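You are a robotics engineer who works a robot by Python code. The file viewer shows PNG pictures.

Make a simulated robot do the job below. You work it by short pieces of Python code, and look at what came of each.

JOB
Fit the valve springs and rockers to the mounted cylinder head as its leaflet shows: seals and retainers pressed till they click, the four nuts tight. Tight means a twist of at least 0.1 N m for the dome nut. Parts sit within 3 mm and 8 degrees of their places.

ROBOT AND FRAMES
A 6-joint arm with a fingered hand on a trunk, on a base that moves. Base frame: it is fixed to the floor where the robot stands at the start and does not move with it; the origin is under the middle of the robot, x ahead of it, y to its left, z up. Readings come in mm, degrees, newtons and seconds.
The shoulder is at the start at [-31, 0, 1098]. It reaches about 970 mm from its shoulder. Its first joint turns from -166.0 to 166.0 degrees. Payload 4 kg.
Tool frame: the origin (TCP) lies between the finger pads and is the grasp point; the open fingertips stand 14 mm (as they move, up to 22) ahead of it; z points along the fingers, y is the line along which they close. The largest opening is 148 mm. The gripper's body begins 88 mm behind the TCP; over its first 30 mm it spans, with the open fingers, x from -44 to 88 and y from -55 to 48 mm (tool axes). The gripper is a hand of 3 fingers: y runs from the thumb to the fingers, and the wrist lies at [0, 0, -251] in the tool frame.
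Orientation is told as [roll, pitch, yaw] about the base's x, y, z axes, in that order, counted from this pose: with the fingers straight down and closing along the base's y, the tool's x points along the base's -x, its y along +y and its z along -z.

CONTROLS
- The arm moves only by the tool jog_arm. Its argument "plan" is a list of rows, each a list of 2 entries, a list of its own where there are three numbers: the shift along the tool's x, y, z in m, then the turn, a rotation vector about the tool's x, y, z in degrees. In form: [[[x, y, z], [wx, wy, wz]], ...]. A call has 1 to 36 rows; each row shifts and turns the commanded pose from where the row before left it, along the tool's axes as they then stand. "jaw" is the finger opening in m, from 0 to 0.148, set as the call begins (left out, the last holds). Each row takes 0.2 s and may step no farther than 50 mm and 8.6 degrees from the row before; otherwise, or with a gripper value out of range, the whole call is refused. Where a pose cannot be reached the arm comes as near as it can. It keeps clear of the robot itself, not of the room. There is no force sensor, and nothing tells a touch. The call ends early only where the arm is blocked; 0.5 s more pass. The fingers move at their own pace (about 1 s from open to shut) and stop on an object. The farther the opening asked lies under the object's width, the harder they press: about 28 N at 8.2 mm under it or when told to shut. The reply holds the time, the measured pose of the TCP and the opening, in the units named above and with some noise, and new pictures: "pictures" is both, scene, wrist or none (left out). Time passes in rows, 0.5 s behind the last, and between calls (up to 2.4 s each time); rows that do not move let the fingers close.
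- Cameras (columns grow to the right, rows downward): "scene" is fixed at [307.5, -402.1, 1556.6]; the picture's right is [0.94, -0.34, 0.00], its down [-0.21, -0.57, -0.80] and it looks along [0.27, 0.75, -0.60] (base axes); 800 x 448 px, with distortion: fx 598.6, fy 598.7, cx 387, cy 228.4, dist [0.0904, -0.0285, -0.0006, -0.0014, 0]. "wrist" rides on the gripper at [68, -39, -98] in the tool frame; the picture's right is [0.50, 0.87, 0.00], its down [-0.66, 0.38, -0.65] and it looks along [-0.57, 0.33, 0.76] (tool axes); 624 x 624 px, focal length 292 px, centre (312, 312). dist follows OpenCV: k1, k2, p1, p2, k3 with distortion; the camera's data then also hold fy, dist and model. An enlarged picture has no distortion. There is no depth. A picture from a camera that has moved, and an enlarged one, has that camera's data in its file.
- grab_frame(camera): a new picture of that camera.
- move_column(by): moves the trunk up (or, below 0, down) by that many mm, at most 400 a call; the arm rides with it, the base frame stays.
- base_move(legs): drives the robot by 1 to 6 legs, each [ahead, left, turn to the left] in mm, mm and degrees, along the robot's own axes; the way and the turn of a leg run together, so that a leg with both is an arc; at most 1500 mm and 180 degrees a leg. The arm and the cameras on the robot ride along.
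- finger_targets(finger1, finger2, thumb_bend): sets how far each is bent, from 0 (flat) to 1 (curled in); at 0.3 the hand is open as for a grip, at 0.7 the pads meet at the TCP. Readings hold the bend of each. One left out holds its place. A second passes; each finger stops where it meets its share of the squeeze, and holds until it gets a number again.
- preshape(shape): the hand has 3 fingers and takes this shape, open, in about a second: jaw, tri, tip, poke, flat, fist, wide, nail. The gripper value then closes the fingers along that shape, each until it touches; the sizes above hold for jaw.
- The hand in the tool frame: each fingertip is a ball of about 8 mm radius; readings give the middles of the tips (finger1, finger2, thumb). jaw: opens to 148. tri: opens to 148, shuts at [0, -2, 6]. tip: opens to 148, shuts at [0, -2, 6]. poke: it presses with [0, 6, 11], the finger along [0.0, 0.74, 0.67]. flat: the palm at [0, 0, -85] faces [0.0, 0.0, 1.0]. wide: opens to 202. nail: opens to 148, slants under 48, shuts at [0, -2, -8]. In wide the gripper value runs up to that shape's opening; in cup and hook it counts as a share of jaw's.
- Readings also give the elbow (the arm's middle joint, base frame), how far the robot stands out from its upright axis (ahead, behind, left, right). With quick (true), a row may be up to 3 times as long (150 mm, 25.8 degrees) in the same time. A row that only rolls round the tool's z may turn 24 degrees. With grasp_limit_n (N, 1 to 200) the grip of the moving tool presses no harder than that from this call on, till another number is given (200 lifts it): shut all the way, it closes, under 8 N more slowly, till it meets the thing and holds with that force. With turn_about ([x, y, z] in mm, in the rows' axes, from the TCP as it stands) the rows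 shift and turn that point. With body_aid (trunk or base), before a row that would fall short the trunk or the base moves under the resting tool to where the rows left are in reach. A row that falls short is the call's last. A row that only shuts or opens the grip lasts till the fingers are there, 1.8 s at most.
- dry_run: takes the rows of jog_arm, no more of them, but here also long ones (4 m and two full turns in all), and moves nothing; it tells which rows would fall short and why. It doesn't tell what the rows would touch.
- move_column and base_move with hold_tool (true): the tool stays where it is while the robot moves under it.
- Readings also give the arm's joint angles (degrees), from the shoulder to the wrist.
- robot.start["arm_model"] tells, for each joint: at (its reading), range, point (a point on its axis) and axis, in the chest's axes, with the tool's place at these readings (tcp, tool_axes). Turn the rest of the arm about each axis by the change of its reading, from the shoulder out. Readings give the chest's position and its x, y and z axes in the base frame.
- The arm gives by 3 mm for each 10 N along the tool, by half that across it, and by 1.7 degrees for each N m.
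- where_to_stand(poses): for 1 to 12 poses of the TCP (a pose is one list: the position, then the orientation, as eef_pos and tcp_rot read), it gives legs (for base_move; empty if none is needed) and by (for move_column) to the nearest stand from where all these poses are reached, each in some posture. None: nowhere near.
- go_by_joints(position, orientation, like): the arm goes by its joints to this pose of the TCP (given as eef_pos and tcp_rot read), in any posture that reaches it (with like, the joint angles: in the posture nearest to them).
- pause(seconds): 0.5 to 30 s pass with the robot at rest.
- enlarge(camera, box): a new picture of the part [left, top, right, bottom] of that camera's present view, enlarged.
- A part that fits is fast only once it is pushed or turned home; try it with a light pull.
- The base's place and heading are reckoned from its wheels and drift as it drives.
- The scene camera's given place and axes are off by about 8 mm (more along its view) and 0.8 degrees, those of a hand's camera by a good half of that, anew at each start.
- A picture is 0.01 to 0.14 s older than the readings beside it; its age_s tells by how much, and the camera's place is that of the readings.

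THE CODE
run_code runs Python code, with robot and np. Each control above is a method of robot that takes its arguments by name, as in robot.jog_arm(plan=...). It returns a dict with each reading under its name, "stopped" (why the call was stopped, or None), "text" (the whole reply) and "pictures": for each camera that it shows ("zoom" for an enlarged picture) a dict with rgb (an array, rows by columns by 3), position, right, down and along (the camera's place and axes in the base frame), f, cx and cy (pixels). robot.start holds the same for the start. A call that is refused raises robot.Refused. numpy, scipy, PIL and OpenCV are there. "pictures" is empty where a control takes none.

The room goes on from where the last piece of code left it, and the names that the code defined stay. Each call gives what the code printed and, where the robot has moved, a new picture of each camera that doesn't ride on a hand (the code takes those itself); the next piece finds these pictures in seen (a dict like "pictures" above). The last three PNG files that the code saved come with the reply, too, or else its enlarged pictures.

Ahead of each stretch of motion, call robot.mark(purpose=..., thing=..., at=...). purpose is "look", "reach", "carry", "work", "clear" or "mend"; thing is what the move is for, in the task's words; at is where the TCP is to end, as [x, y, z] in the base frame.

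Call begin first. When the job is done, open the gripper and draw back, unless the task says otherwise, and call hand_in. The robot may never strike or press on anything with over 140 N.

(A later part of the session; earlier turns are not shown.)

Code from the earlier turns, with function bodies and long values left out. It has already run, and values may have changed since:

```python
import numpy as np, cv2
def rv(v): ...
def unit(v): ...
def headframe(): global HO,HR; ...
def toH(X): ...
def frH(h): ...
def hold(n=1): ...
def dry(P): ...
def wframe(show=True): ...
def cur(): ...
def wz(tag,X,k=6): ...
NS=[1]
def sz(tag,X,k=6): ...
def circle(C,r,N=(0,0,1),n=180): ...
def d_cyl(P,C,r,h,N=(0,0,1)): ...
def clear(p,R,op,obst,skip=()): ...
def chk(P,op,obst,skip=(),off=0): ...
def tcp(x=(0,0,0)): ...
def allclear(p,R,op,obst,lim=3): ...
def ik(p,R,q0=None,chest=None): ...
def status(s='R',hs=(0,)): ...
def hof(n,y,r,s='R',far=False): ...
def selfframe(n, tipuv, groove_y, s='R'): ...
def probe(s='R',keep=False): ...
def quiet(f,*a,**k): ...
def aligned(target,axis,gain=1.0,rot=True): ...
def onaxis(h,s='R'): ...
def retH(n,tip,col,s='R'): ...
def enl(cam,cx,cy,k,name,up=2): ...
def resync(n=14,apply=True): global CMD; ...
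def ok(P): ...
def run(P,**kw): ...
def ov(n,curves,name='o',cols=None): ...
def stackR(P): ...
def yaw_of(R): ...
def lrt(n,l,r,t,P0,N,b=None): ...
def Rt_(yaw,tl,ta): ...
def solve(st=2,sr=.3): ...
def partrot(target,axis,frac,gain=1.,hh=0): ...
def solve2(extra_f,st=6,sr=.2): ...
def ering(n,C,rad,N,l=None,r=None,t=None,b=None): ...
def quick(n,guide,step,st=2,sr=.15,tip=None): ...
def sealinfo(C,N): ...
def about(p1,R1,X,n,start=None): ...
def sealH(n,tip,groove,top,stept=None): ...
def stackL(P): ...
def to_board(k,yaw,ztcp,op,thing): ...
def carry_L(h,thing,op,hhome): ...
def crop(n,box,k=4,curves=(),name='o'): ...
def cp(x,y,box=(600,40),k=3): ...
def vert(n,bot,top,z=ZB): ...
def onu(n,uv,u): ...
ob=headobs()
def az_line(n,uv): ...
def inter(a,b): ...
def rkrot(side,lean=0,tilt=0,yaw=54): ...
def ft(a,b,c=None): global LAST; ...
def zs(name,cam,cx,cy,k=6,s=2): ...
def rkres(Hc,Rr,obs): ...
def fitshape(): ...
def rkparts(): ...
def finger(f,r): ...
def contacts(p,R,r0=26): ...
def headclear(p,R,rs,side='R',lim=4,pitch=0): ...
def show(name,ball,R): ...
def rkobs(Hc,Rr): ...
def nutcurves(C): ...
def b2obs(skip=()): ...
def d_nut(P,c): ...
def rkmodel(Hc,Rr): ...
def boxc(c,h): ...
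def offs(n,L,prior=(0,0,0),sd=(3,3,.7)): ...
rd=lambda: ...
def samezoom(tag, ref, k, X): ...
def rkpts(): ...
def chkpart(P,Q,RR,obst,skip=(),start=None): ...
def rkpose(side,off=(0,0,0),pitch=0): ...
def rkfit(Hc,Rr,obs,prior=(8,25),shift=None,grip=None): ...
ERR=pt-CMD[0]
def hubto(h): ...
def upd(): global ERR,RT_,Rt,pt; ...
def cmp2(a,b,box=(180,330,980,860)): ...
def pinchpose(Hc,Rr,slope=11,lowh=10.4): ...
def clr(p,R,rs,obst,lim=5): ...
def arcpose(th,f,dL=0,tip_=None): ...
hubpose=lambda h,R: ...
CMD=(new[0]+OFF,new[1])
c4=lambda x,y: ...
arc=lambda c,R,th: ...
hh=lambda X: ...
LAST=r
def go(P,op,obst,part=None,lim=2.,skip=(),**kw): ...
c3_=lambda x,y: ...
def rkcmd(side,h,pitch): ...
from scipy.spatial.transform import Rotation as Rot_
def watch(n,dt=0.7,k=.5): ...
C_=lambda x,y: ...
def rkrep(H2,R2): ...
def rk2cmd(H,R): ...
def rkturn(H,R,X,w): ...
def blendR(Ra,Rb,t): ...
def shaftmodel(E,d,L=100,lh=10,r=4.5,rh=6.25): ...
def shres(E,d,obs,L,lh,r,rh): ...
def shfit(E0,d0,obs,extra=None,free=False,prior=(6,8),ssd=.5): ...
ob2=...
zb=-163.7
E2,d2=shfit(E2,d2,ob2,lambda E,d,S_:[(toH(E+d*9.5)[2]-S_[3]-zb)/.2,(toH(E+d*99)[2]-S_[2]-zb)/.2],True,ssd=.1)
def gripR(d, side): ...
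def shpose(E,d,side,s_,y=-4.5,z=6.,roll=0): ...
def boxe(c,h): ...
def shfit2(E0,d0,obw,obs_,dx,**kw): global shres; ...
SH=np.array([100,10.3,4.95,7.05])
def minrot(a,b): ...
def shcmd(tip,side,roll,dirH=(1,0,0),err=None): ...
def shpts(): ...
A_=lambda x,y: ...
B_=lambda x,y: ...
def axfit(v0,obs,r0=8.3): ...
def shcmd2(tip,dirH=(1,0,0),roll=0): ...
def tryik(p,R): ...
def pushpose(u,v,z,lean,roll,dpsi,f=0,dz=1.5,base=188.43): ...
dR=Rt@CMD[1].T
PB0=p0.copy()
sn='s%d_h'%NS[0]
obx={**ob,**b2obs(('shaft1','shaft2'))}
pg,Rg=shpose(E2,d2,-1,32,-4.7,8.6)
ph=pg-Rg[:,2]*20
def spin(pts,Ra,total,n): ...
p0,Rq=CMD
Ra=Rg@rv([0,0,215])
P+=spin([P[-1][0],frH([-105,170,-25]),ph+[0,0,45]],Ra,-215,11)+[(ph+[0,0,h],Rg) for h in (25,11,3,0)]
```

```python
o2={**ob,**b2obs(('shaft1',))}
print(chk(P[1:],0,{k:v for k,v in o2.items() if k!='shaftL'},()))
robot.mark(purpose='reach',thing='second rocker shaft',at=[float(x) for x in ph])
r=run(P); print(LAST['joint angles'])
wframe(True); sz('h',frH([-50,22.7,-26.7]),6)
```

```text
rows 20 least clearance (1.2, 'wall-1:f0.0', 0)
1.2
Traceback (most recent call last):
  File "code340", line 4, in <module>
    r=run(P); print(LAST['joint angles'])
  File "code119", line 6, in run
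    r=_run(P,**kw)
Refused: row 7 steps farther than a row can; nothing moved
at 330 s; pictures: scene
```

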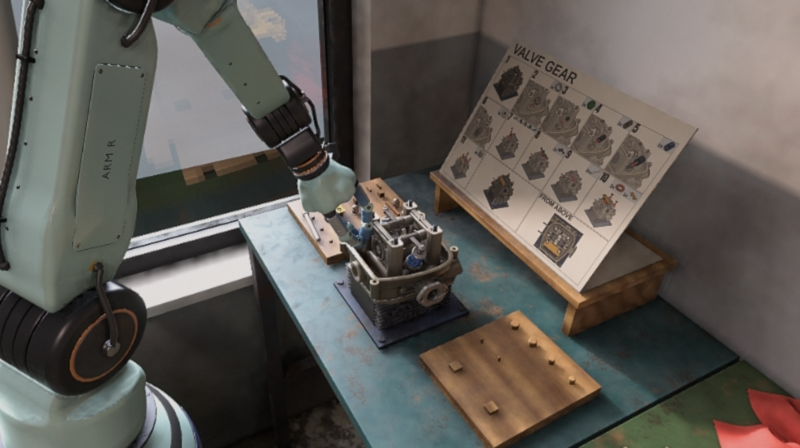

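```python
def spin(pts,Ra,total,n,ends=(1,.5)):
    from scipy.interpolate import make_interp_spline
    pts=np.array(pts); s=np.r_[0,np.cumsum(np.linalg.norm(np.diff(pts,axis=0),axis=1))]; sp=make_interp_spline(s/s[-1],pts,k=min(2,len(pts)-1))
    wt=np.ones(n); wt[0]=ends[0]; wt[-1]=ends[1]; a=np.cumsum(wt)/wt.sum()
    return [(sp((i+1)/n),Ra@rv([0,0,total*a[i]])) for i in range(n)]
P=P[:6]+spin([P[5][0],frH([-103,170,-30]),frH([-78,250,-80]),ph+[0,0,12]],Ra,-215,26)+[(ph+[0,0,h],Rg) for h in (5,1.5,0)]
print(chk(P[1:],0,{k:v for k,v in o2.items() if k!='shaftL'},()))
c=[clear(p,R,0,o2,()) for p,R in P[3:]]; print(min(c))
assert min(c)[0]>5
r=run(P); print(LAST['joint angles'])
wframe(True); sz('h',frH([-50,22.7,-26.7]),6)
```

```text
rows 34 least clearance (1.2, 'wall-1:f0.0', 0)
1.2
(9.9, 'shaft2:f2.0')
t 337.6 pos [516.4 583.  854.8] rot [0.4, -1.3, 92.1] grip 0.3 | meas-cmd (tool) [ 1.88  1.03 -0.23] [-0.4   0.18 -0.16] stopped None
[-51.6, 41.4, 0.0, 88.2, -8.4, 44.2, -124.6]
frame w155
s72_h
at 338 s; pictures: scene, w155.png, s72_h.png
```

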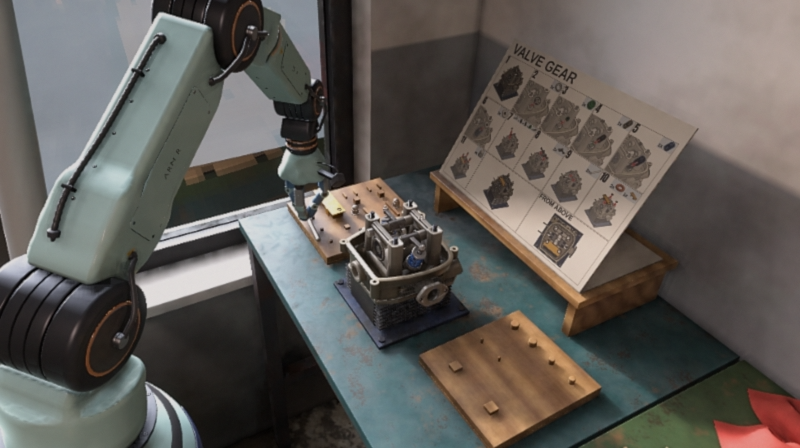

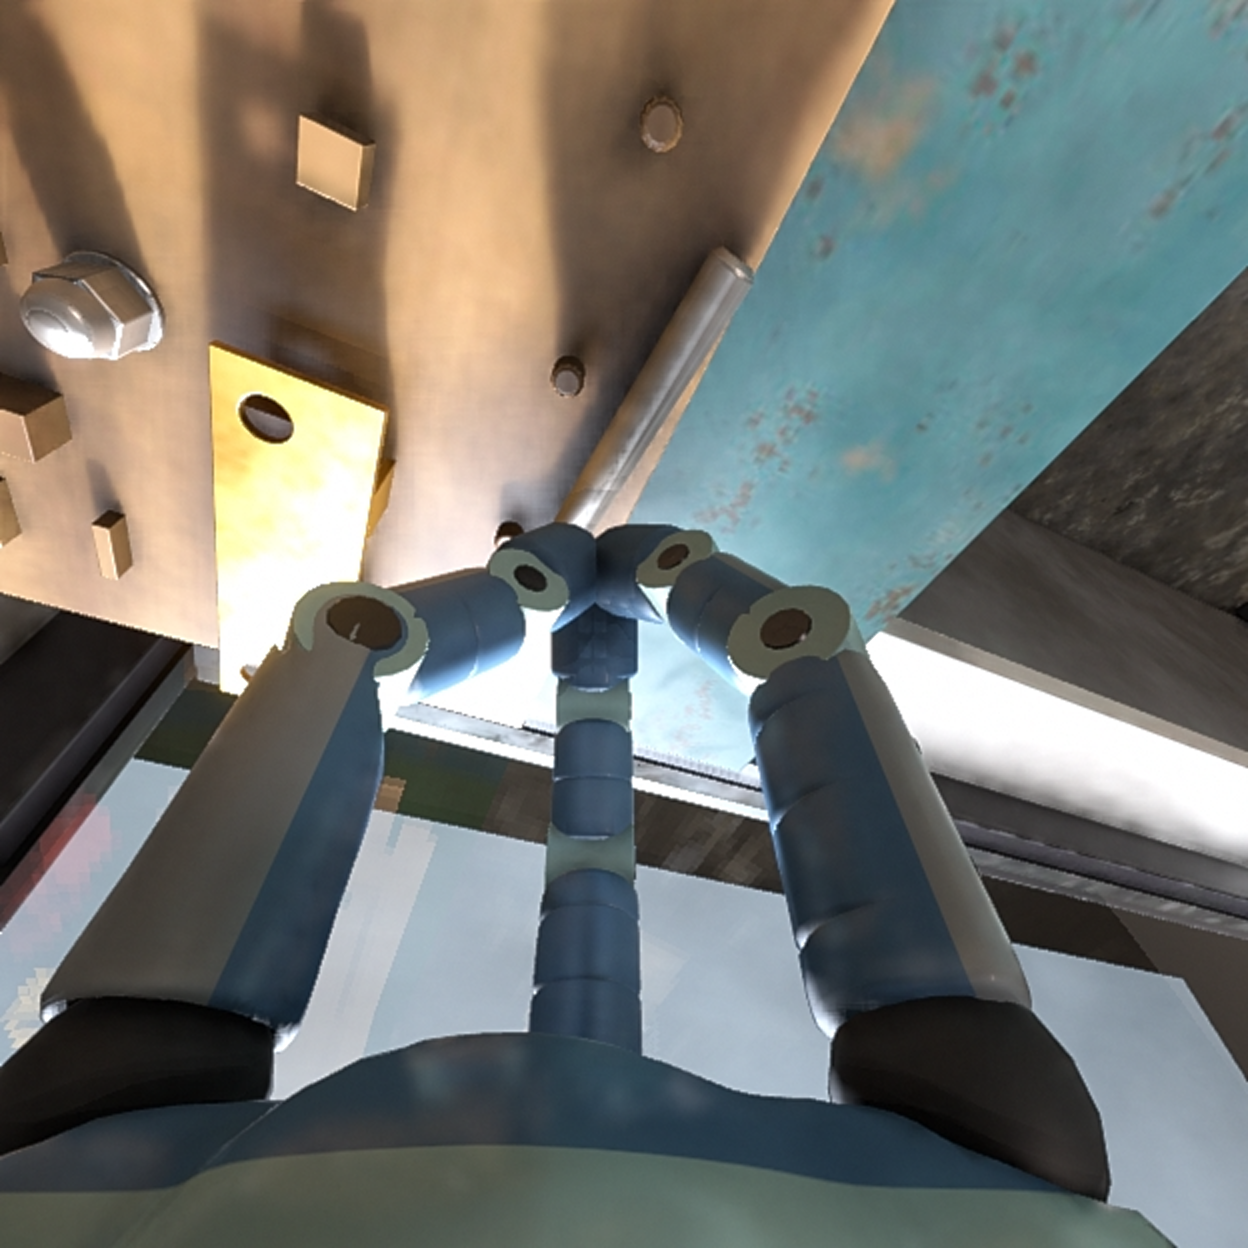

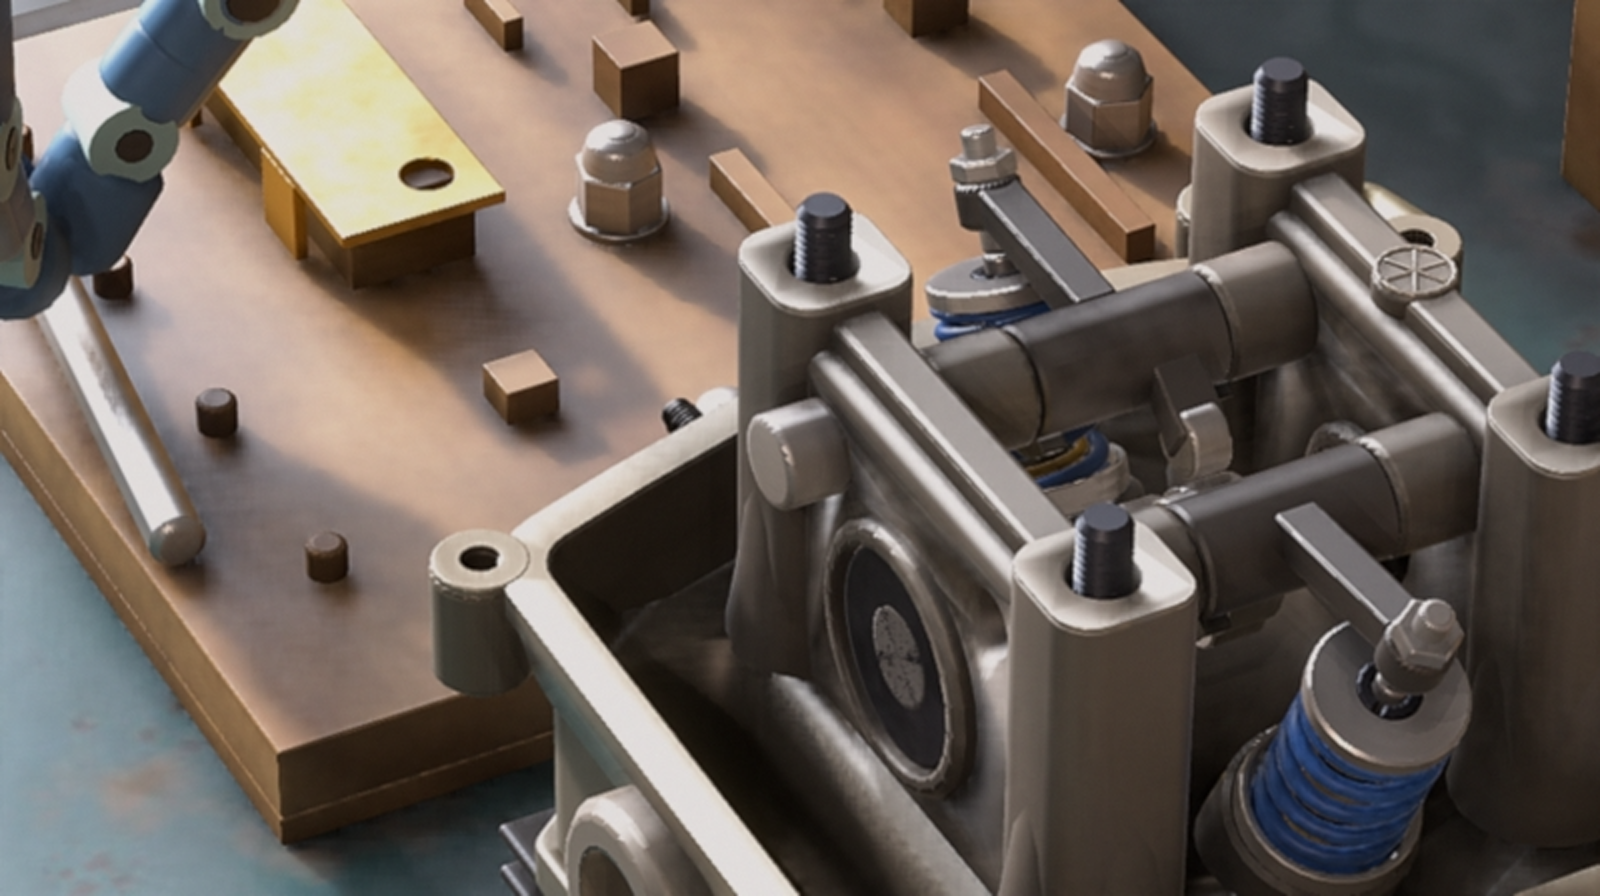

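```python
quiet(wz,'a',E2+d2*72,3); wa=cur()+'_a'
ov(wa,shaftmodel(E2,d2,*SH)+[circle(frH([-51.6,v,zb+5]),2.4,[0,0,1]) for v in (189.4,234.6,279.5)],'p1')
quiet(wz,'p',frH([-5,275,zb+19]),3)
sz('g',E2+d2*40+[0,0,10],6)
```

```text
s73_g
at 338 s; pictures: p1.png, w155_p.png, s73_g.png
```

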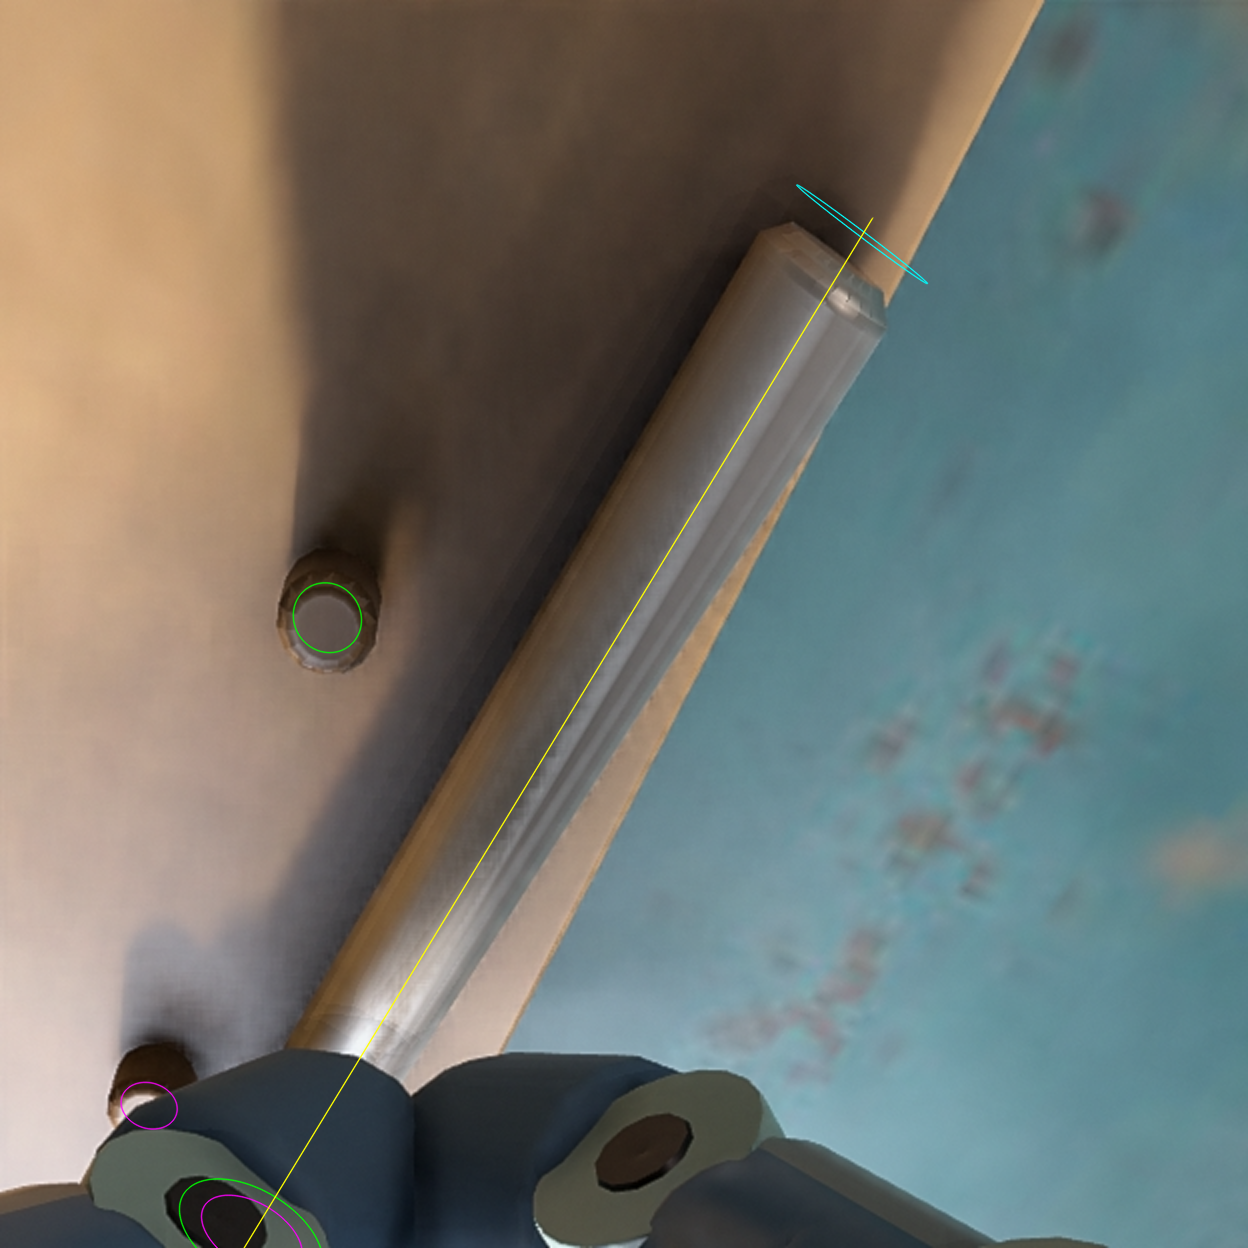

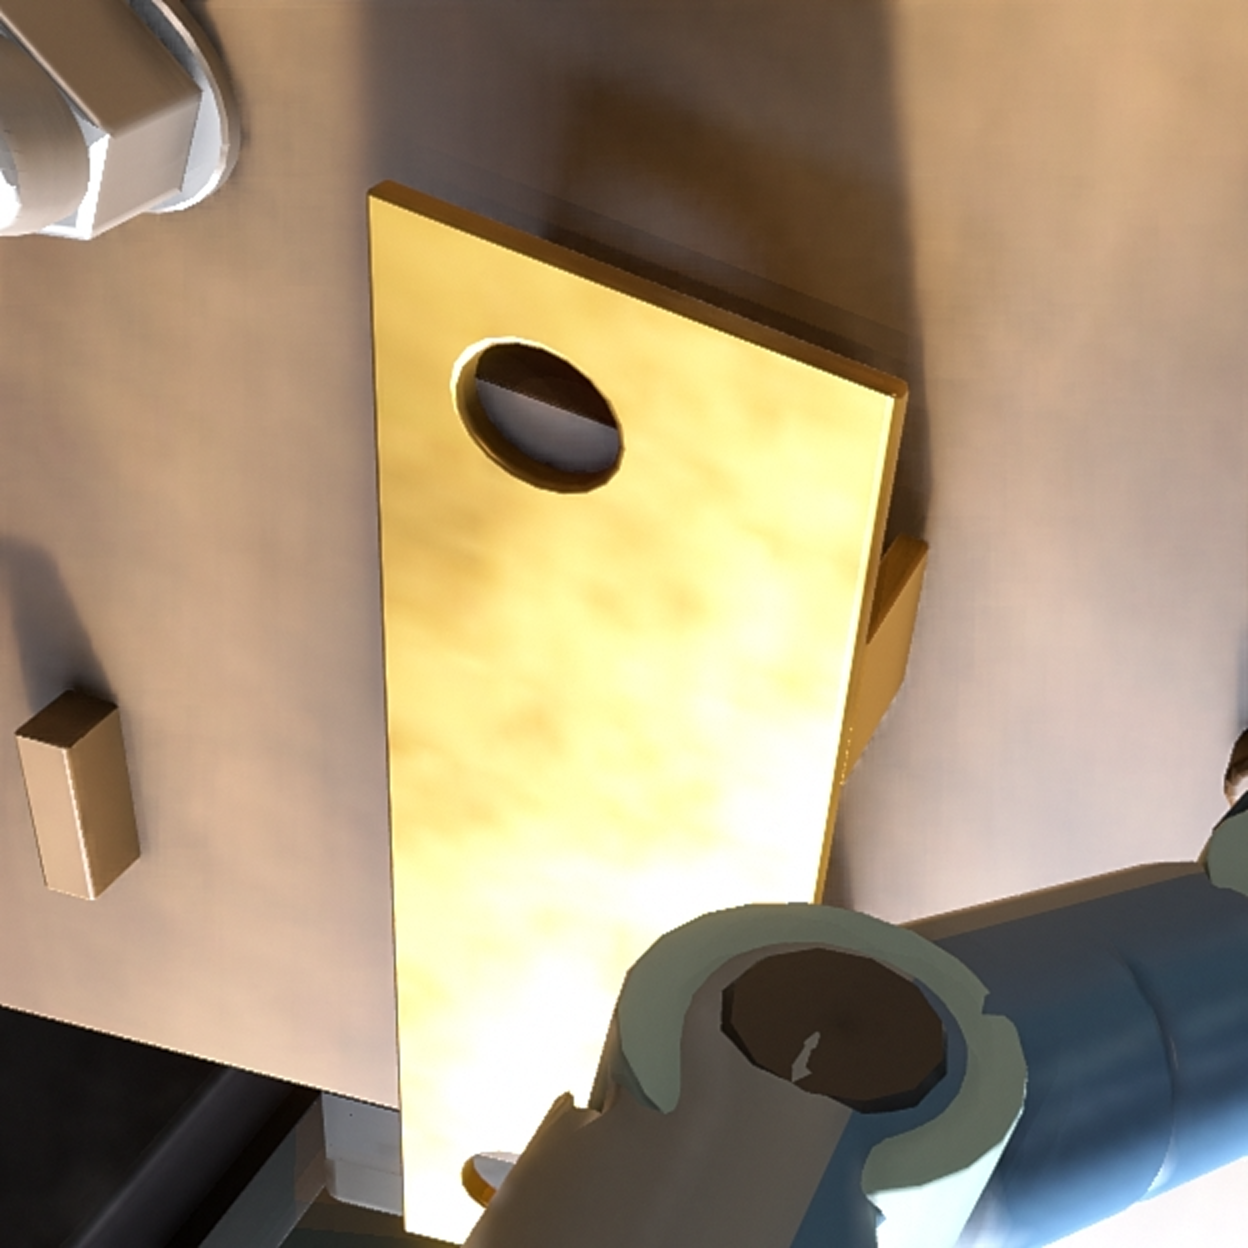

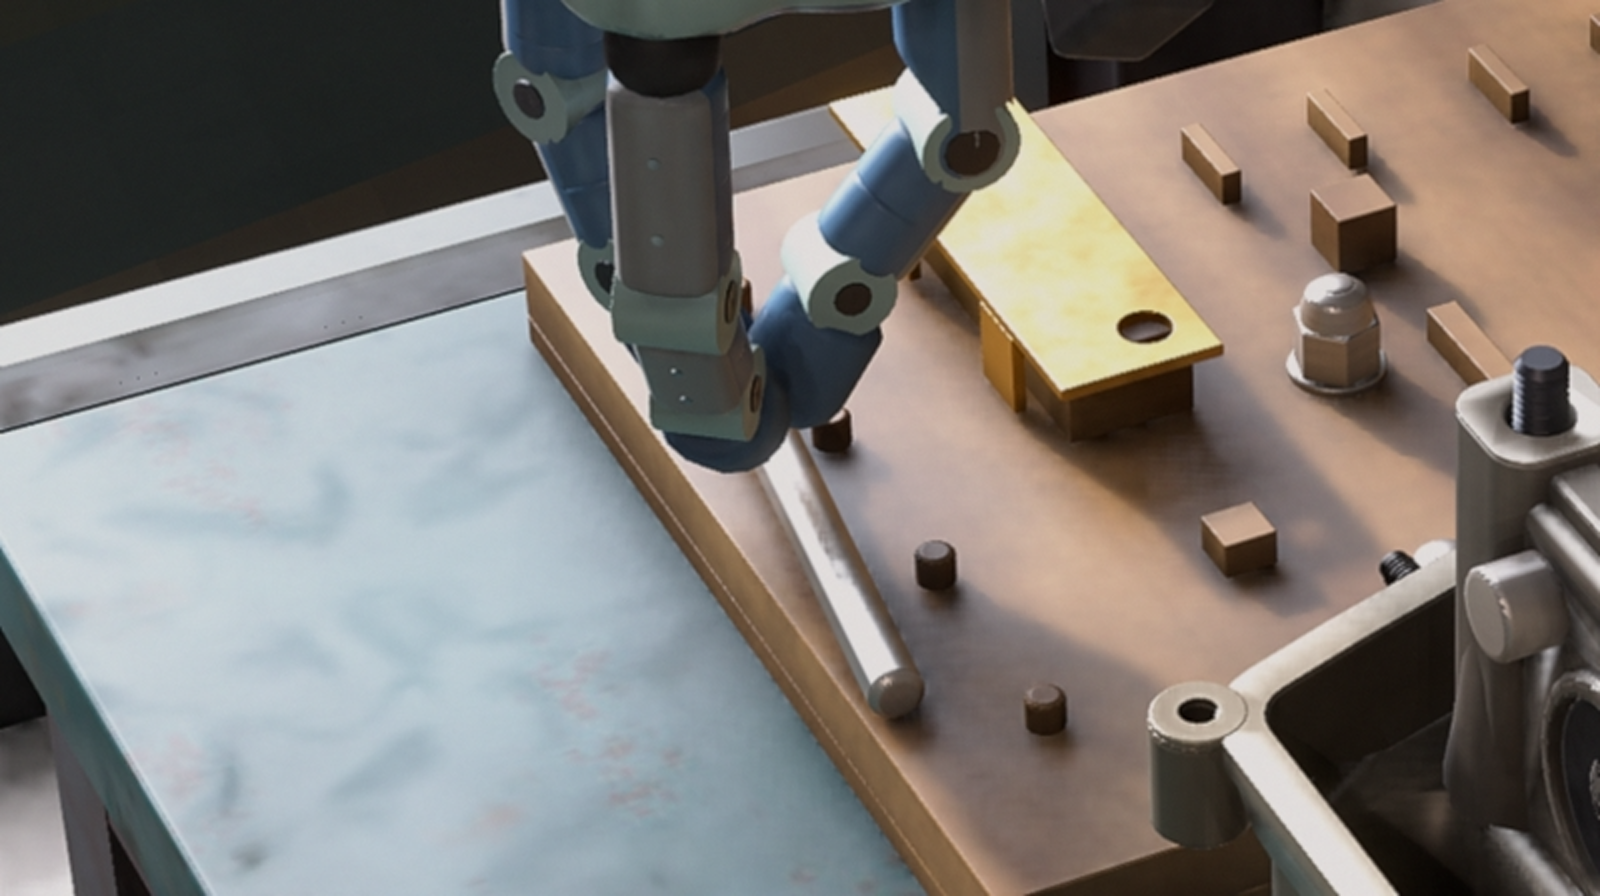

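```python
dx=offs(wa,[(frH([-51.6,234.6,zb+5]),(328,625)),(frH([-51.6,279.5,zb+5]),(150,1112))],prior=(0,0,-.3)); print(dx@HR)
obw=[(wa,'sil',q) for q in [(750,250),(560,580),(400,848),(305,1020),(878,345),(800,466),(600,775),(440,1022)]]+[(wa,'pt',(838,258),'tip')]
E2c,d2c=shfit2(E2-dx,d2,obw,ob2,dx,ssd=.5,extra=lambda E,d,S_:[(toH(E+dx+d*9.5)[2]-S_[3]-zb)/.3,(toH(E+dx+d*98.5)[2]-S_[2]-zb)/.3])
pg,Rg=shpose(E2c,d2c,-1,33,-4.5,8.5); print('ball height',(toH(pg+dx+Rg[:,2]*6)[2]-zb).round(1),allclear(pg+dx,Rg,24,obx,4),(pg-CMD[0])@CMD[1])
```

```text
hand offset [ 0.29 -0.27 -0.38] res [ 0.  0. -0. -0.]
[ 0.24 -0.31 -0.38]
res [-0.1 -1.3  0.2 -2.1 -0.6 -0.6 -0.7 -0.9  0.6  0.3  0.8  1.6 -0.8 -1.6 -1.5 -2.3 -0.7  0.6 -0.4 -1.9 -2.5  0.8] sd [0.12 0.11 0.23 0.13 0.07] shift [-0.7 -0.2 -0.8] dims [100.    10.3    4.95   7.05]
head [ -61.51  300.5  -156.89] tip [ -73.13  201.18 -158.14] dir [-0.12 -0.99 -0.01]
ball height 8.5 ['peg2:f2.0 3.4', 'board2:f2.0 0.5'] [-1.83 -1.02 20.17]
at 338 s; pictures: none, as the robot has not moved
```

```python
d2c=unit(d2c*[1,1,0]+[0,0,-.024]); E2c=E2c*[1,1,0]+[0,0,frH([0,0,zb+7.28])[2]-dx[2]]
pg,Rg=shpose(E2c,d2c,-1,33,-4.5,7.6); print('ball height',(toH(pg+dx+Rg[:,2]*6)[2]-zb).round(1))
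P=[(pg-Rg[:,2]*h,Rg) for h in (20,17,11,5,1.5,0)]
robot.mark(purpose='reach',thing='second rocker shaft',at=[float(x) for x in pg])
r=run(P,jaw=0.0245,grasp_limit_n=7); print(LAST['fingertips'])
wframe(False); quiet(wz,'a',tcp([18,-4,6]),2.6); wa=cur()+'_a'
ov(wa,shaftmodel(E2c,d2c,*SH),'p1')
sz('g',E2+d2*40+[0,0,10],6)
```

```text
ball height 8.1
t 338.9 pos [517.2 587.5 835.6] rot [-0.1, -1.3, 91.6] grip 24.7 | meas-cmd (tool) [-0.33  1.1  -1.52] [0.1  0.08 0.16] stopped None
[[18.0, 9.9, 5.3], [-17.6, 9.1, 5.8], [0.1, -20.0, 6.4]]
frame w156
s74_g
at 339 s; pictures: scene, w156_a.png, p1.png, s74_g.png
```

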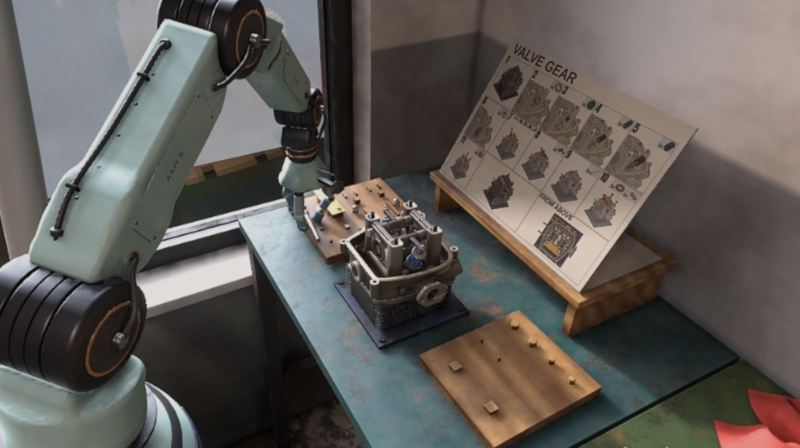

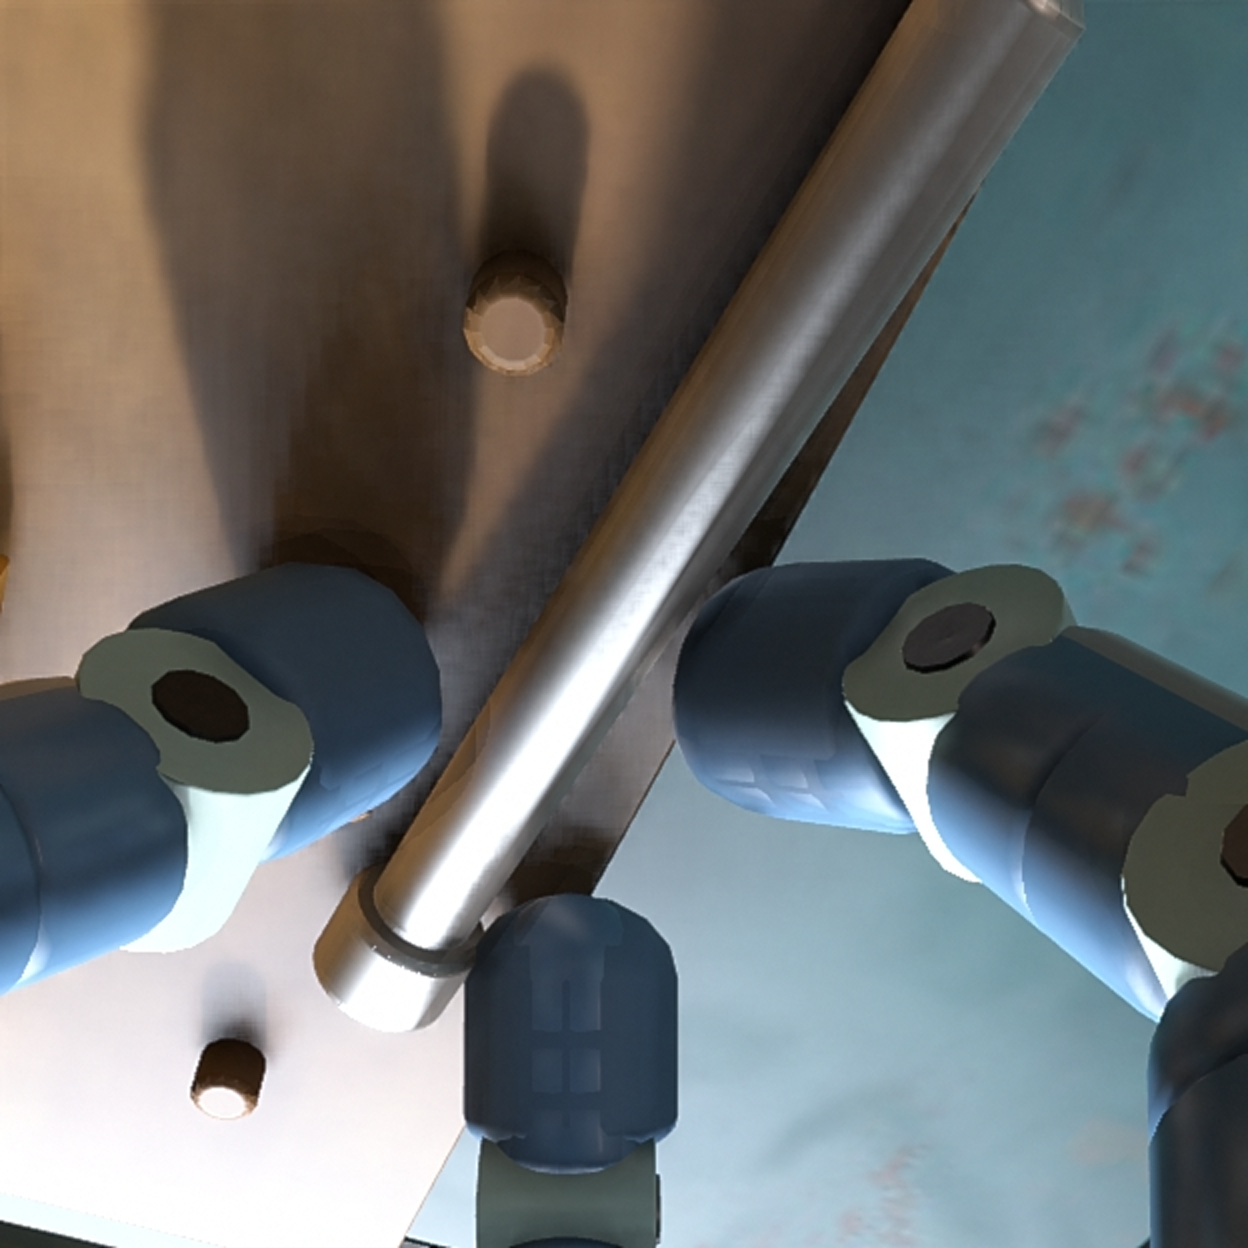

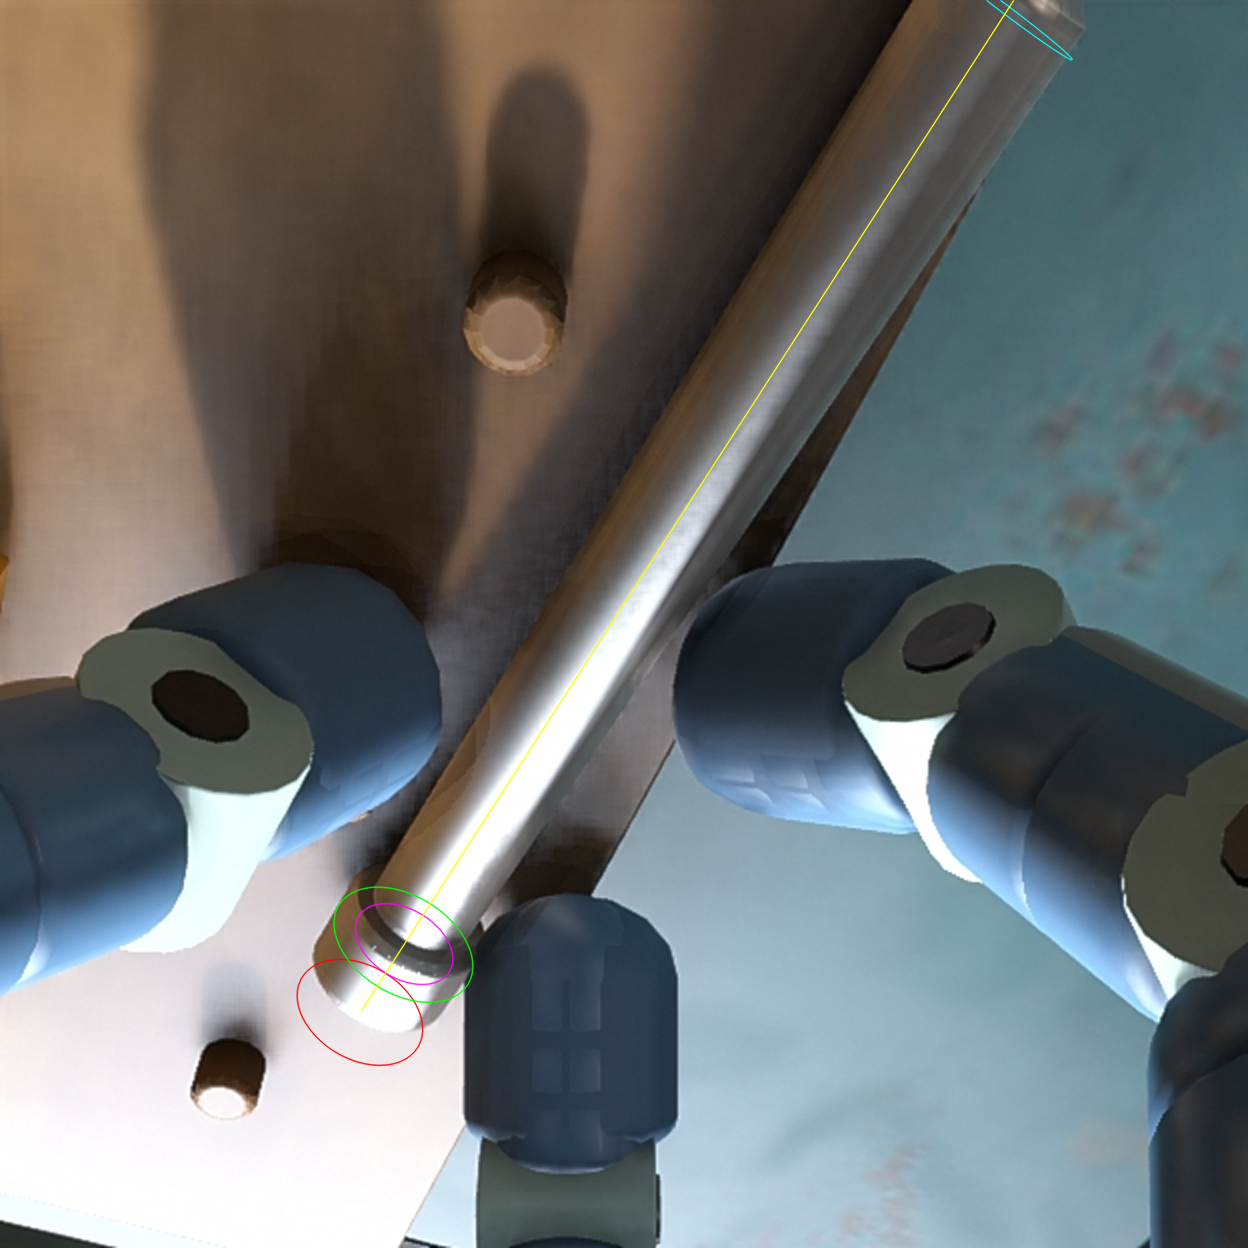

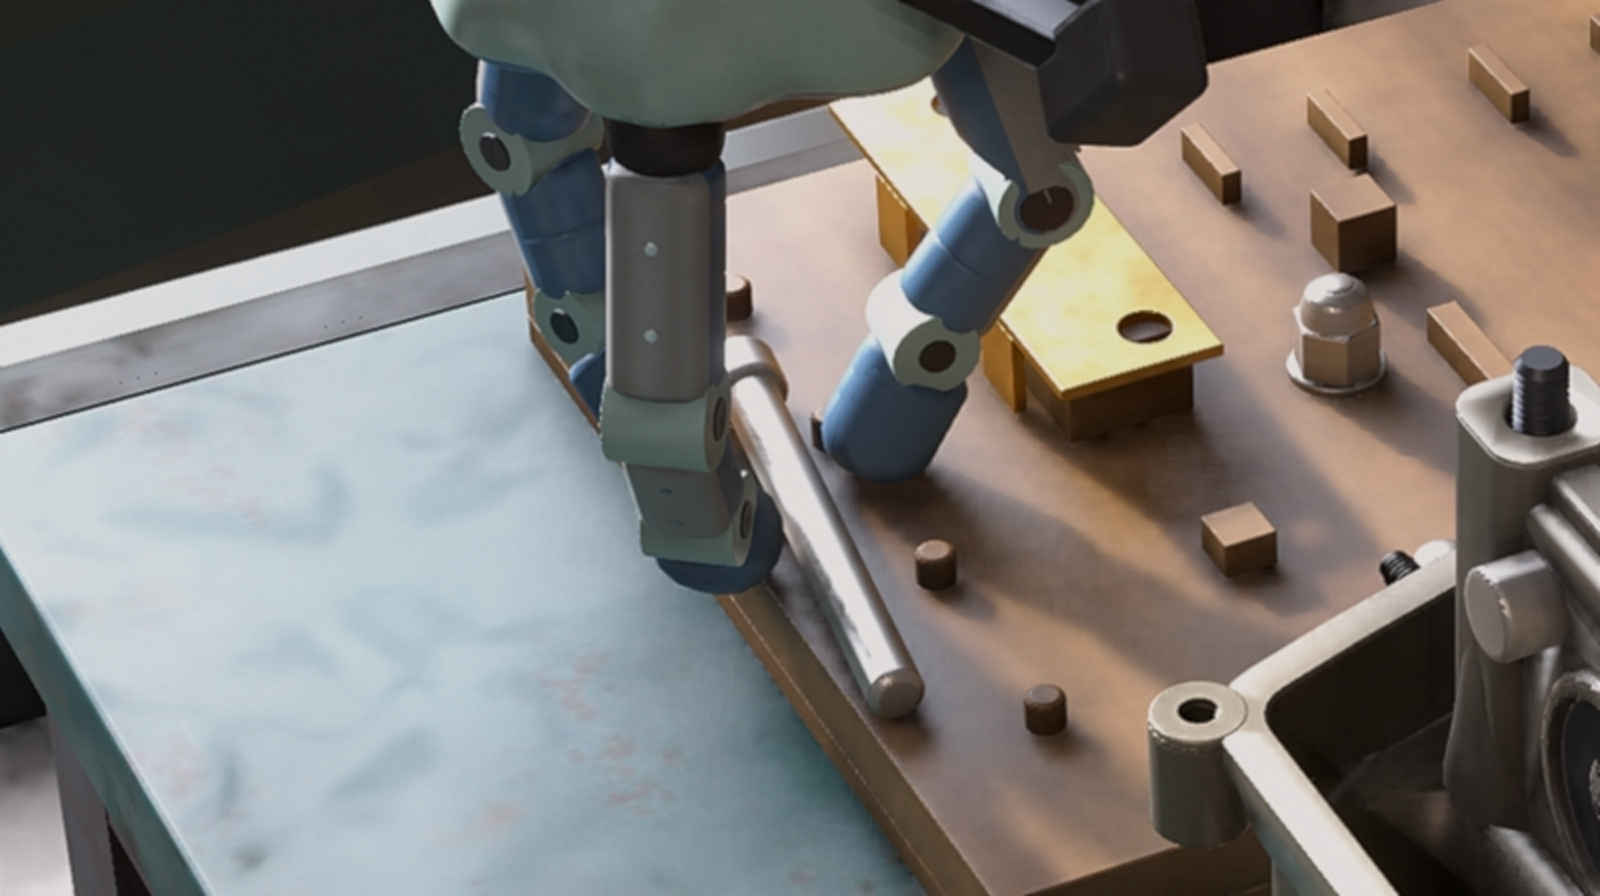

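```python
dx=offs(wa,[(frH([-51.6,234.6,zb+5]),(514,330)),(frH([-51.6,324.6,zb+5]),(224,1101))],prior=(0,0,0),sd=(3,3,2)); print(dx@HR)
obw=[(wa,'sil',q) for q in [(900,14),(700,350),(530,630),(390,860),(1070,50),(900,310),(750,530),(490,897)]]+[(wa,'silh',(330,912)),(wa,'silh',(455,995)),(wa,'circ',(390,1033),'end')]
Ec,dc=shfit2(E2c,d2c,obw,ob2,dx,ssd=.5,extra=lambda E,d,S_:[(toH(E+dx+d*9.5)[2]-S_[3]-zb)/.4,(toH(E+dx+d*98.5)[2]-S_[2]-zb)/.4])
print('in hand',((Ec-CMD[0])@CMD[1]).round(1),(dc@CMD[1]).round(3),'ball height',(toH(CMD[0]+dx+CMD[1][:,2]*6)[2]-zb).round(1))
```

```text
hand offset [0.53 1.69 0.41] res [ 1.  1. -2. -1.]
[0.77 1.59 0.41]
res [ 2.2 -0.  -0.5 -0.8 -1.7  1.7  2.  -1.6  0.1  0.7 -0.2  1.1  1.5 -1.  -1.3 -1.5 -2.6 -0.9  0.7 -0.2 -1.7 -1.9  0.7] sd [0.11 0.4  0.28 0.12 0.06] shift [-1.2  0.1 -0.4] dims [100.    10.3    4.95   7.05]
head [ -61.85  297.63 -157.71] tip [ -73.4   198.3  -158.88] dir [-0.12 -0.99 -0.01]
in hand [-30.1  -4.5   9.2] [ 1.   -0.   -0.01] ball height 8.9
at 339 s; pictures: none, as the robot has not moved
```

```python
p0,Rq=CMD; p0=p0+Rq[:,2]*1.3+Rq[:,0]*1.0
r=run([(p0,Rq)]); 
r=run(hold(1),jaw=0,grasp_limit_n=7); print(LAST['fingertips'])
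robot.mark(purpose='carry',thing='second rocker shaft',at=[float(x) for x in p0+[0,0,13]])
r=run([(p0+[0,0,h],Rq) for h in (0,0,2,6,13)],grasp_limit_n=11); print(LAST['fingertips'])
wframe(False); quiet(wz,'a',tcp([22,-4,6]),2.3); wa=cur()+'_a'
ov(wa,shaftmodel(Ec+[0,0,13],dc,*SH),'p1')
sz('g',E2+d2*40+[0,0,10],6)
```

```text
t 339.2 pos [517.3 587.3 835.5] rot [-0.2, -1.4, 91.6] grip 24.4 | meas-cmd (tool) [-1.13  1.01 -2.72] [ 0.2  -0.02  0.16] stopped None
t 339.9 pos [516.1 586.8 836.1] rot [-0.1, -1.3, 91.6] grip 11.4 | meas-cmd (tool) [-0.68  2.22 -3.33] [0.1  0.08 0.16] stopped None
[[12.8, 8.4, 5.9], [-11.9, 8.7, 6.3], [0.6, -15.1, 6.9]]
t 341.4 pos [516.2 586.7 844.3] rot [0.0, -1.3, 91.6] grip 8.8 | meas-cmd (tool) [-0.46  2.12  1.47] [0.   0.07 0.16] stopped None
[[7.1, 4.4, 4.6], [-5.5, 2.7, 5.1], [0.4, -15.1, 4.1]]
frame w157
s75_g
at 341 s; pictures: scene, w157_a.png, p1.png, s75_g.png
```

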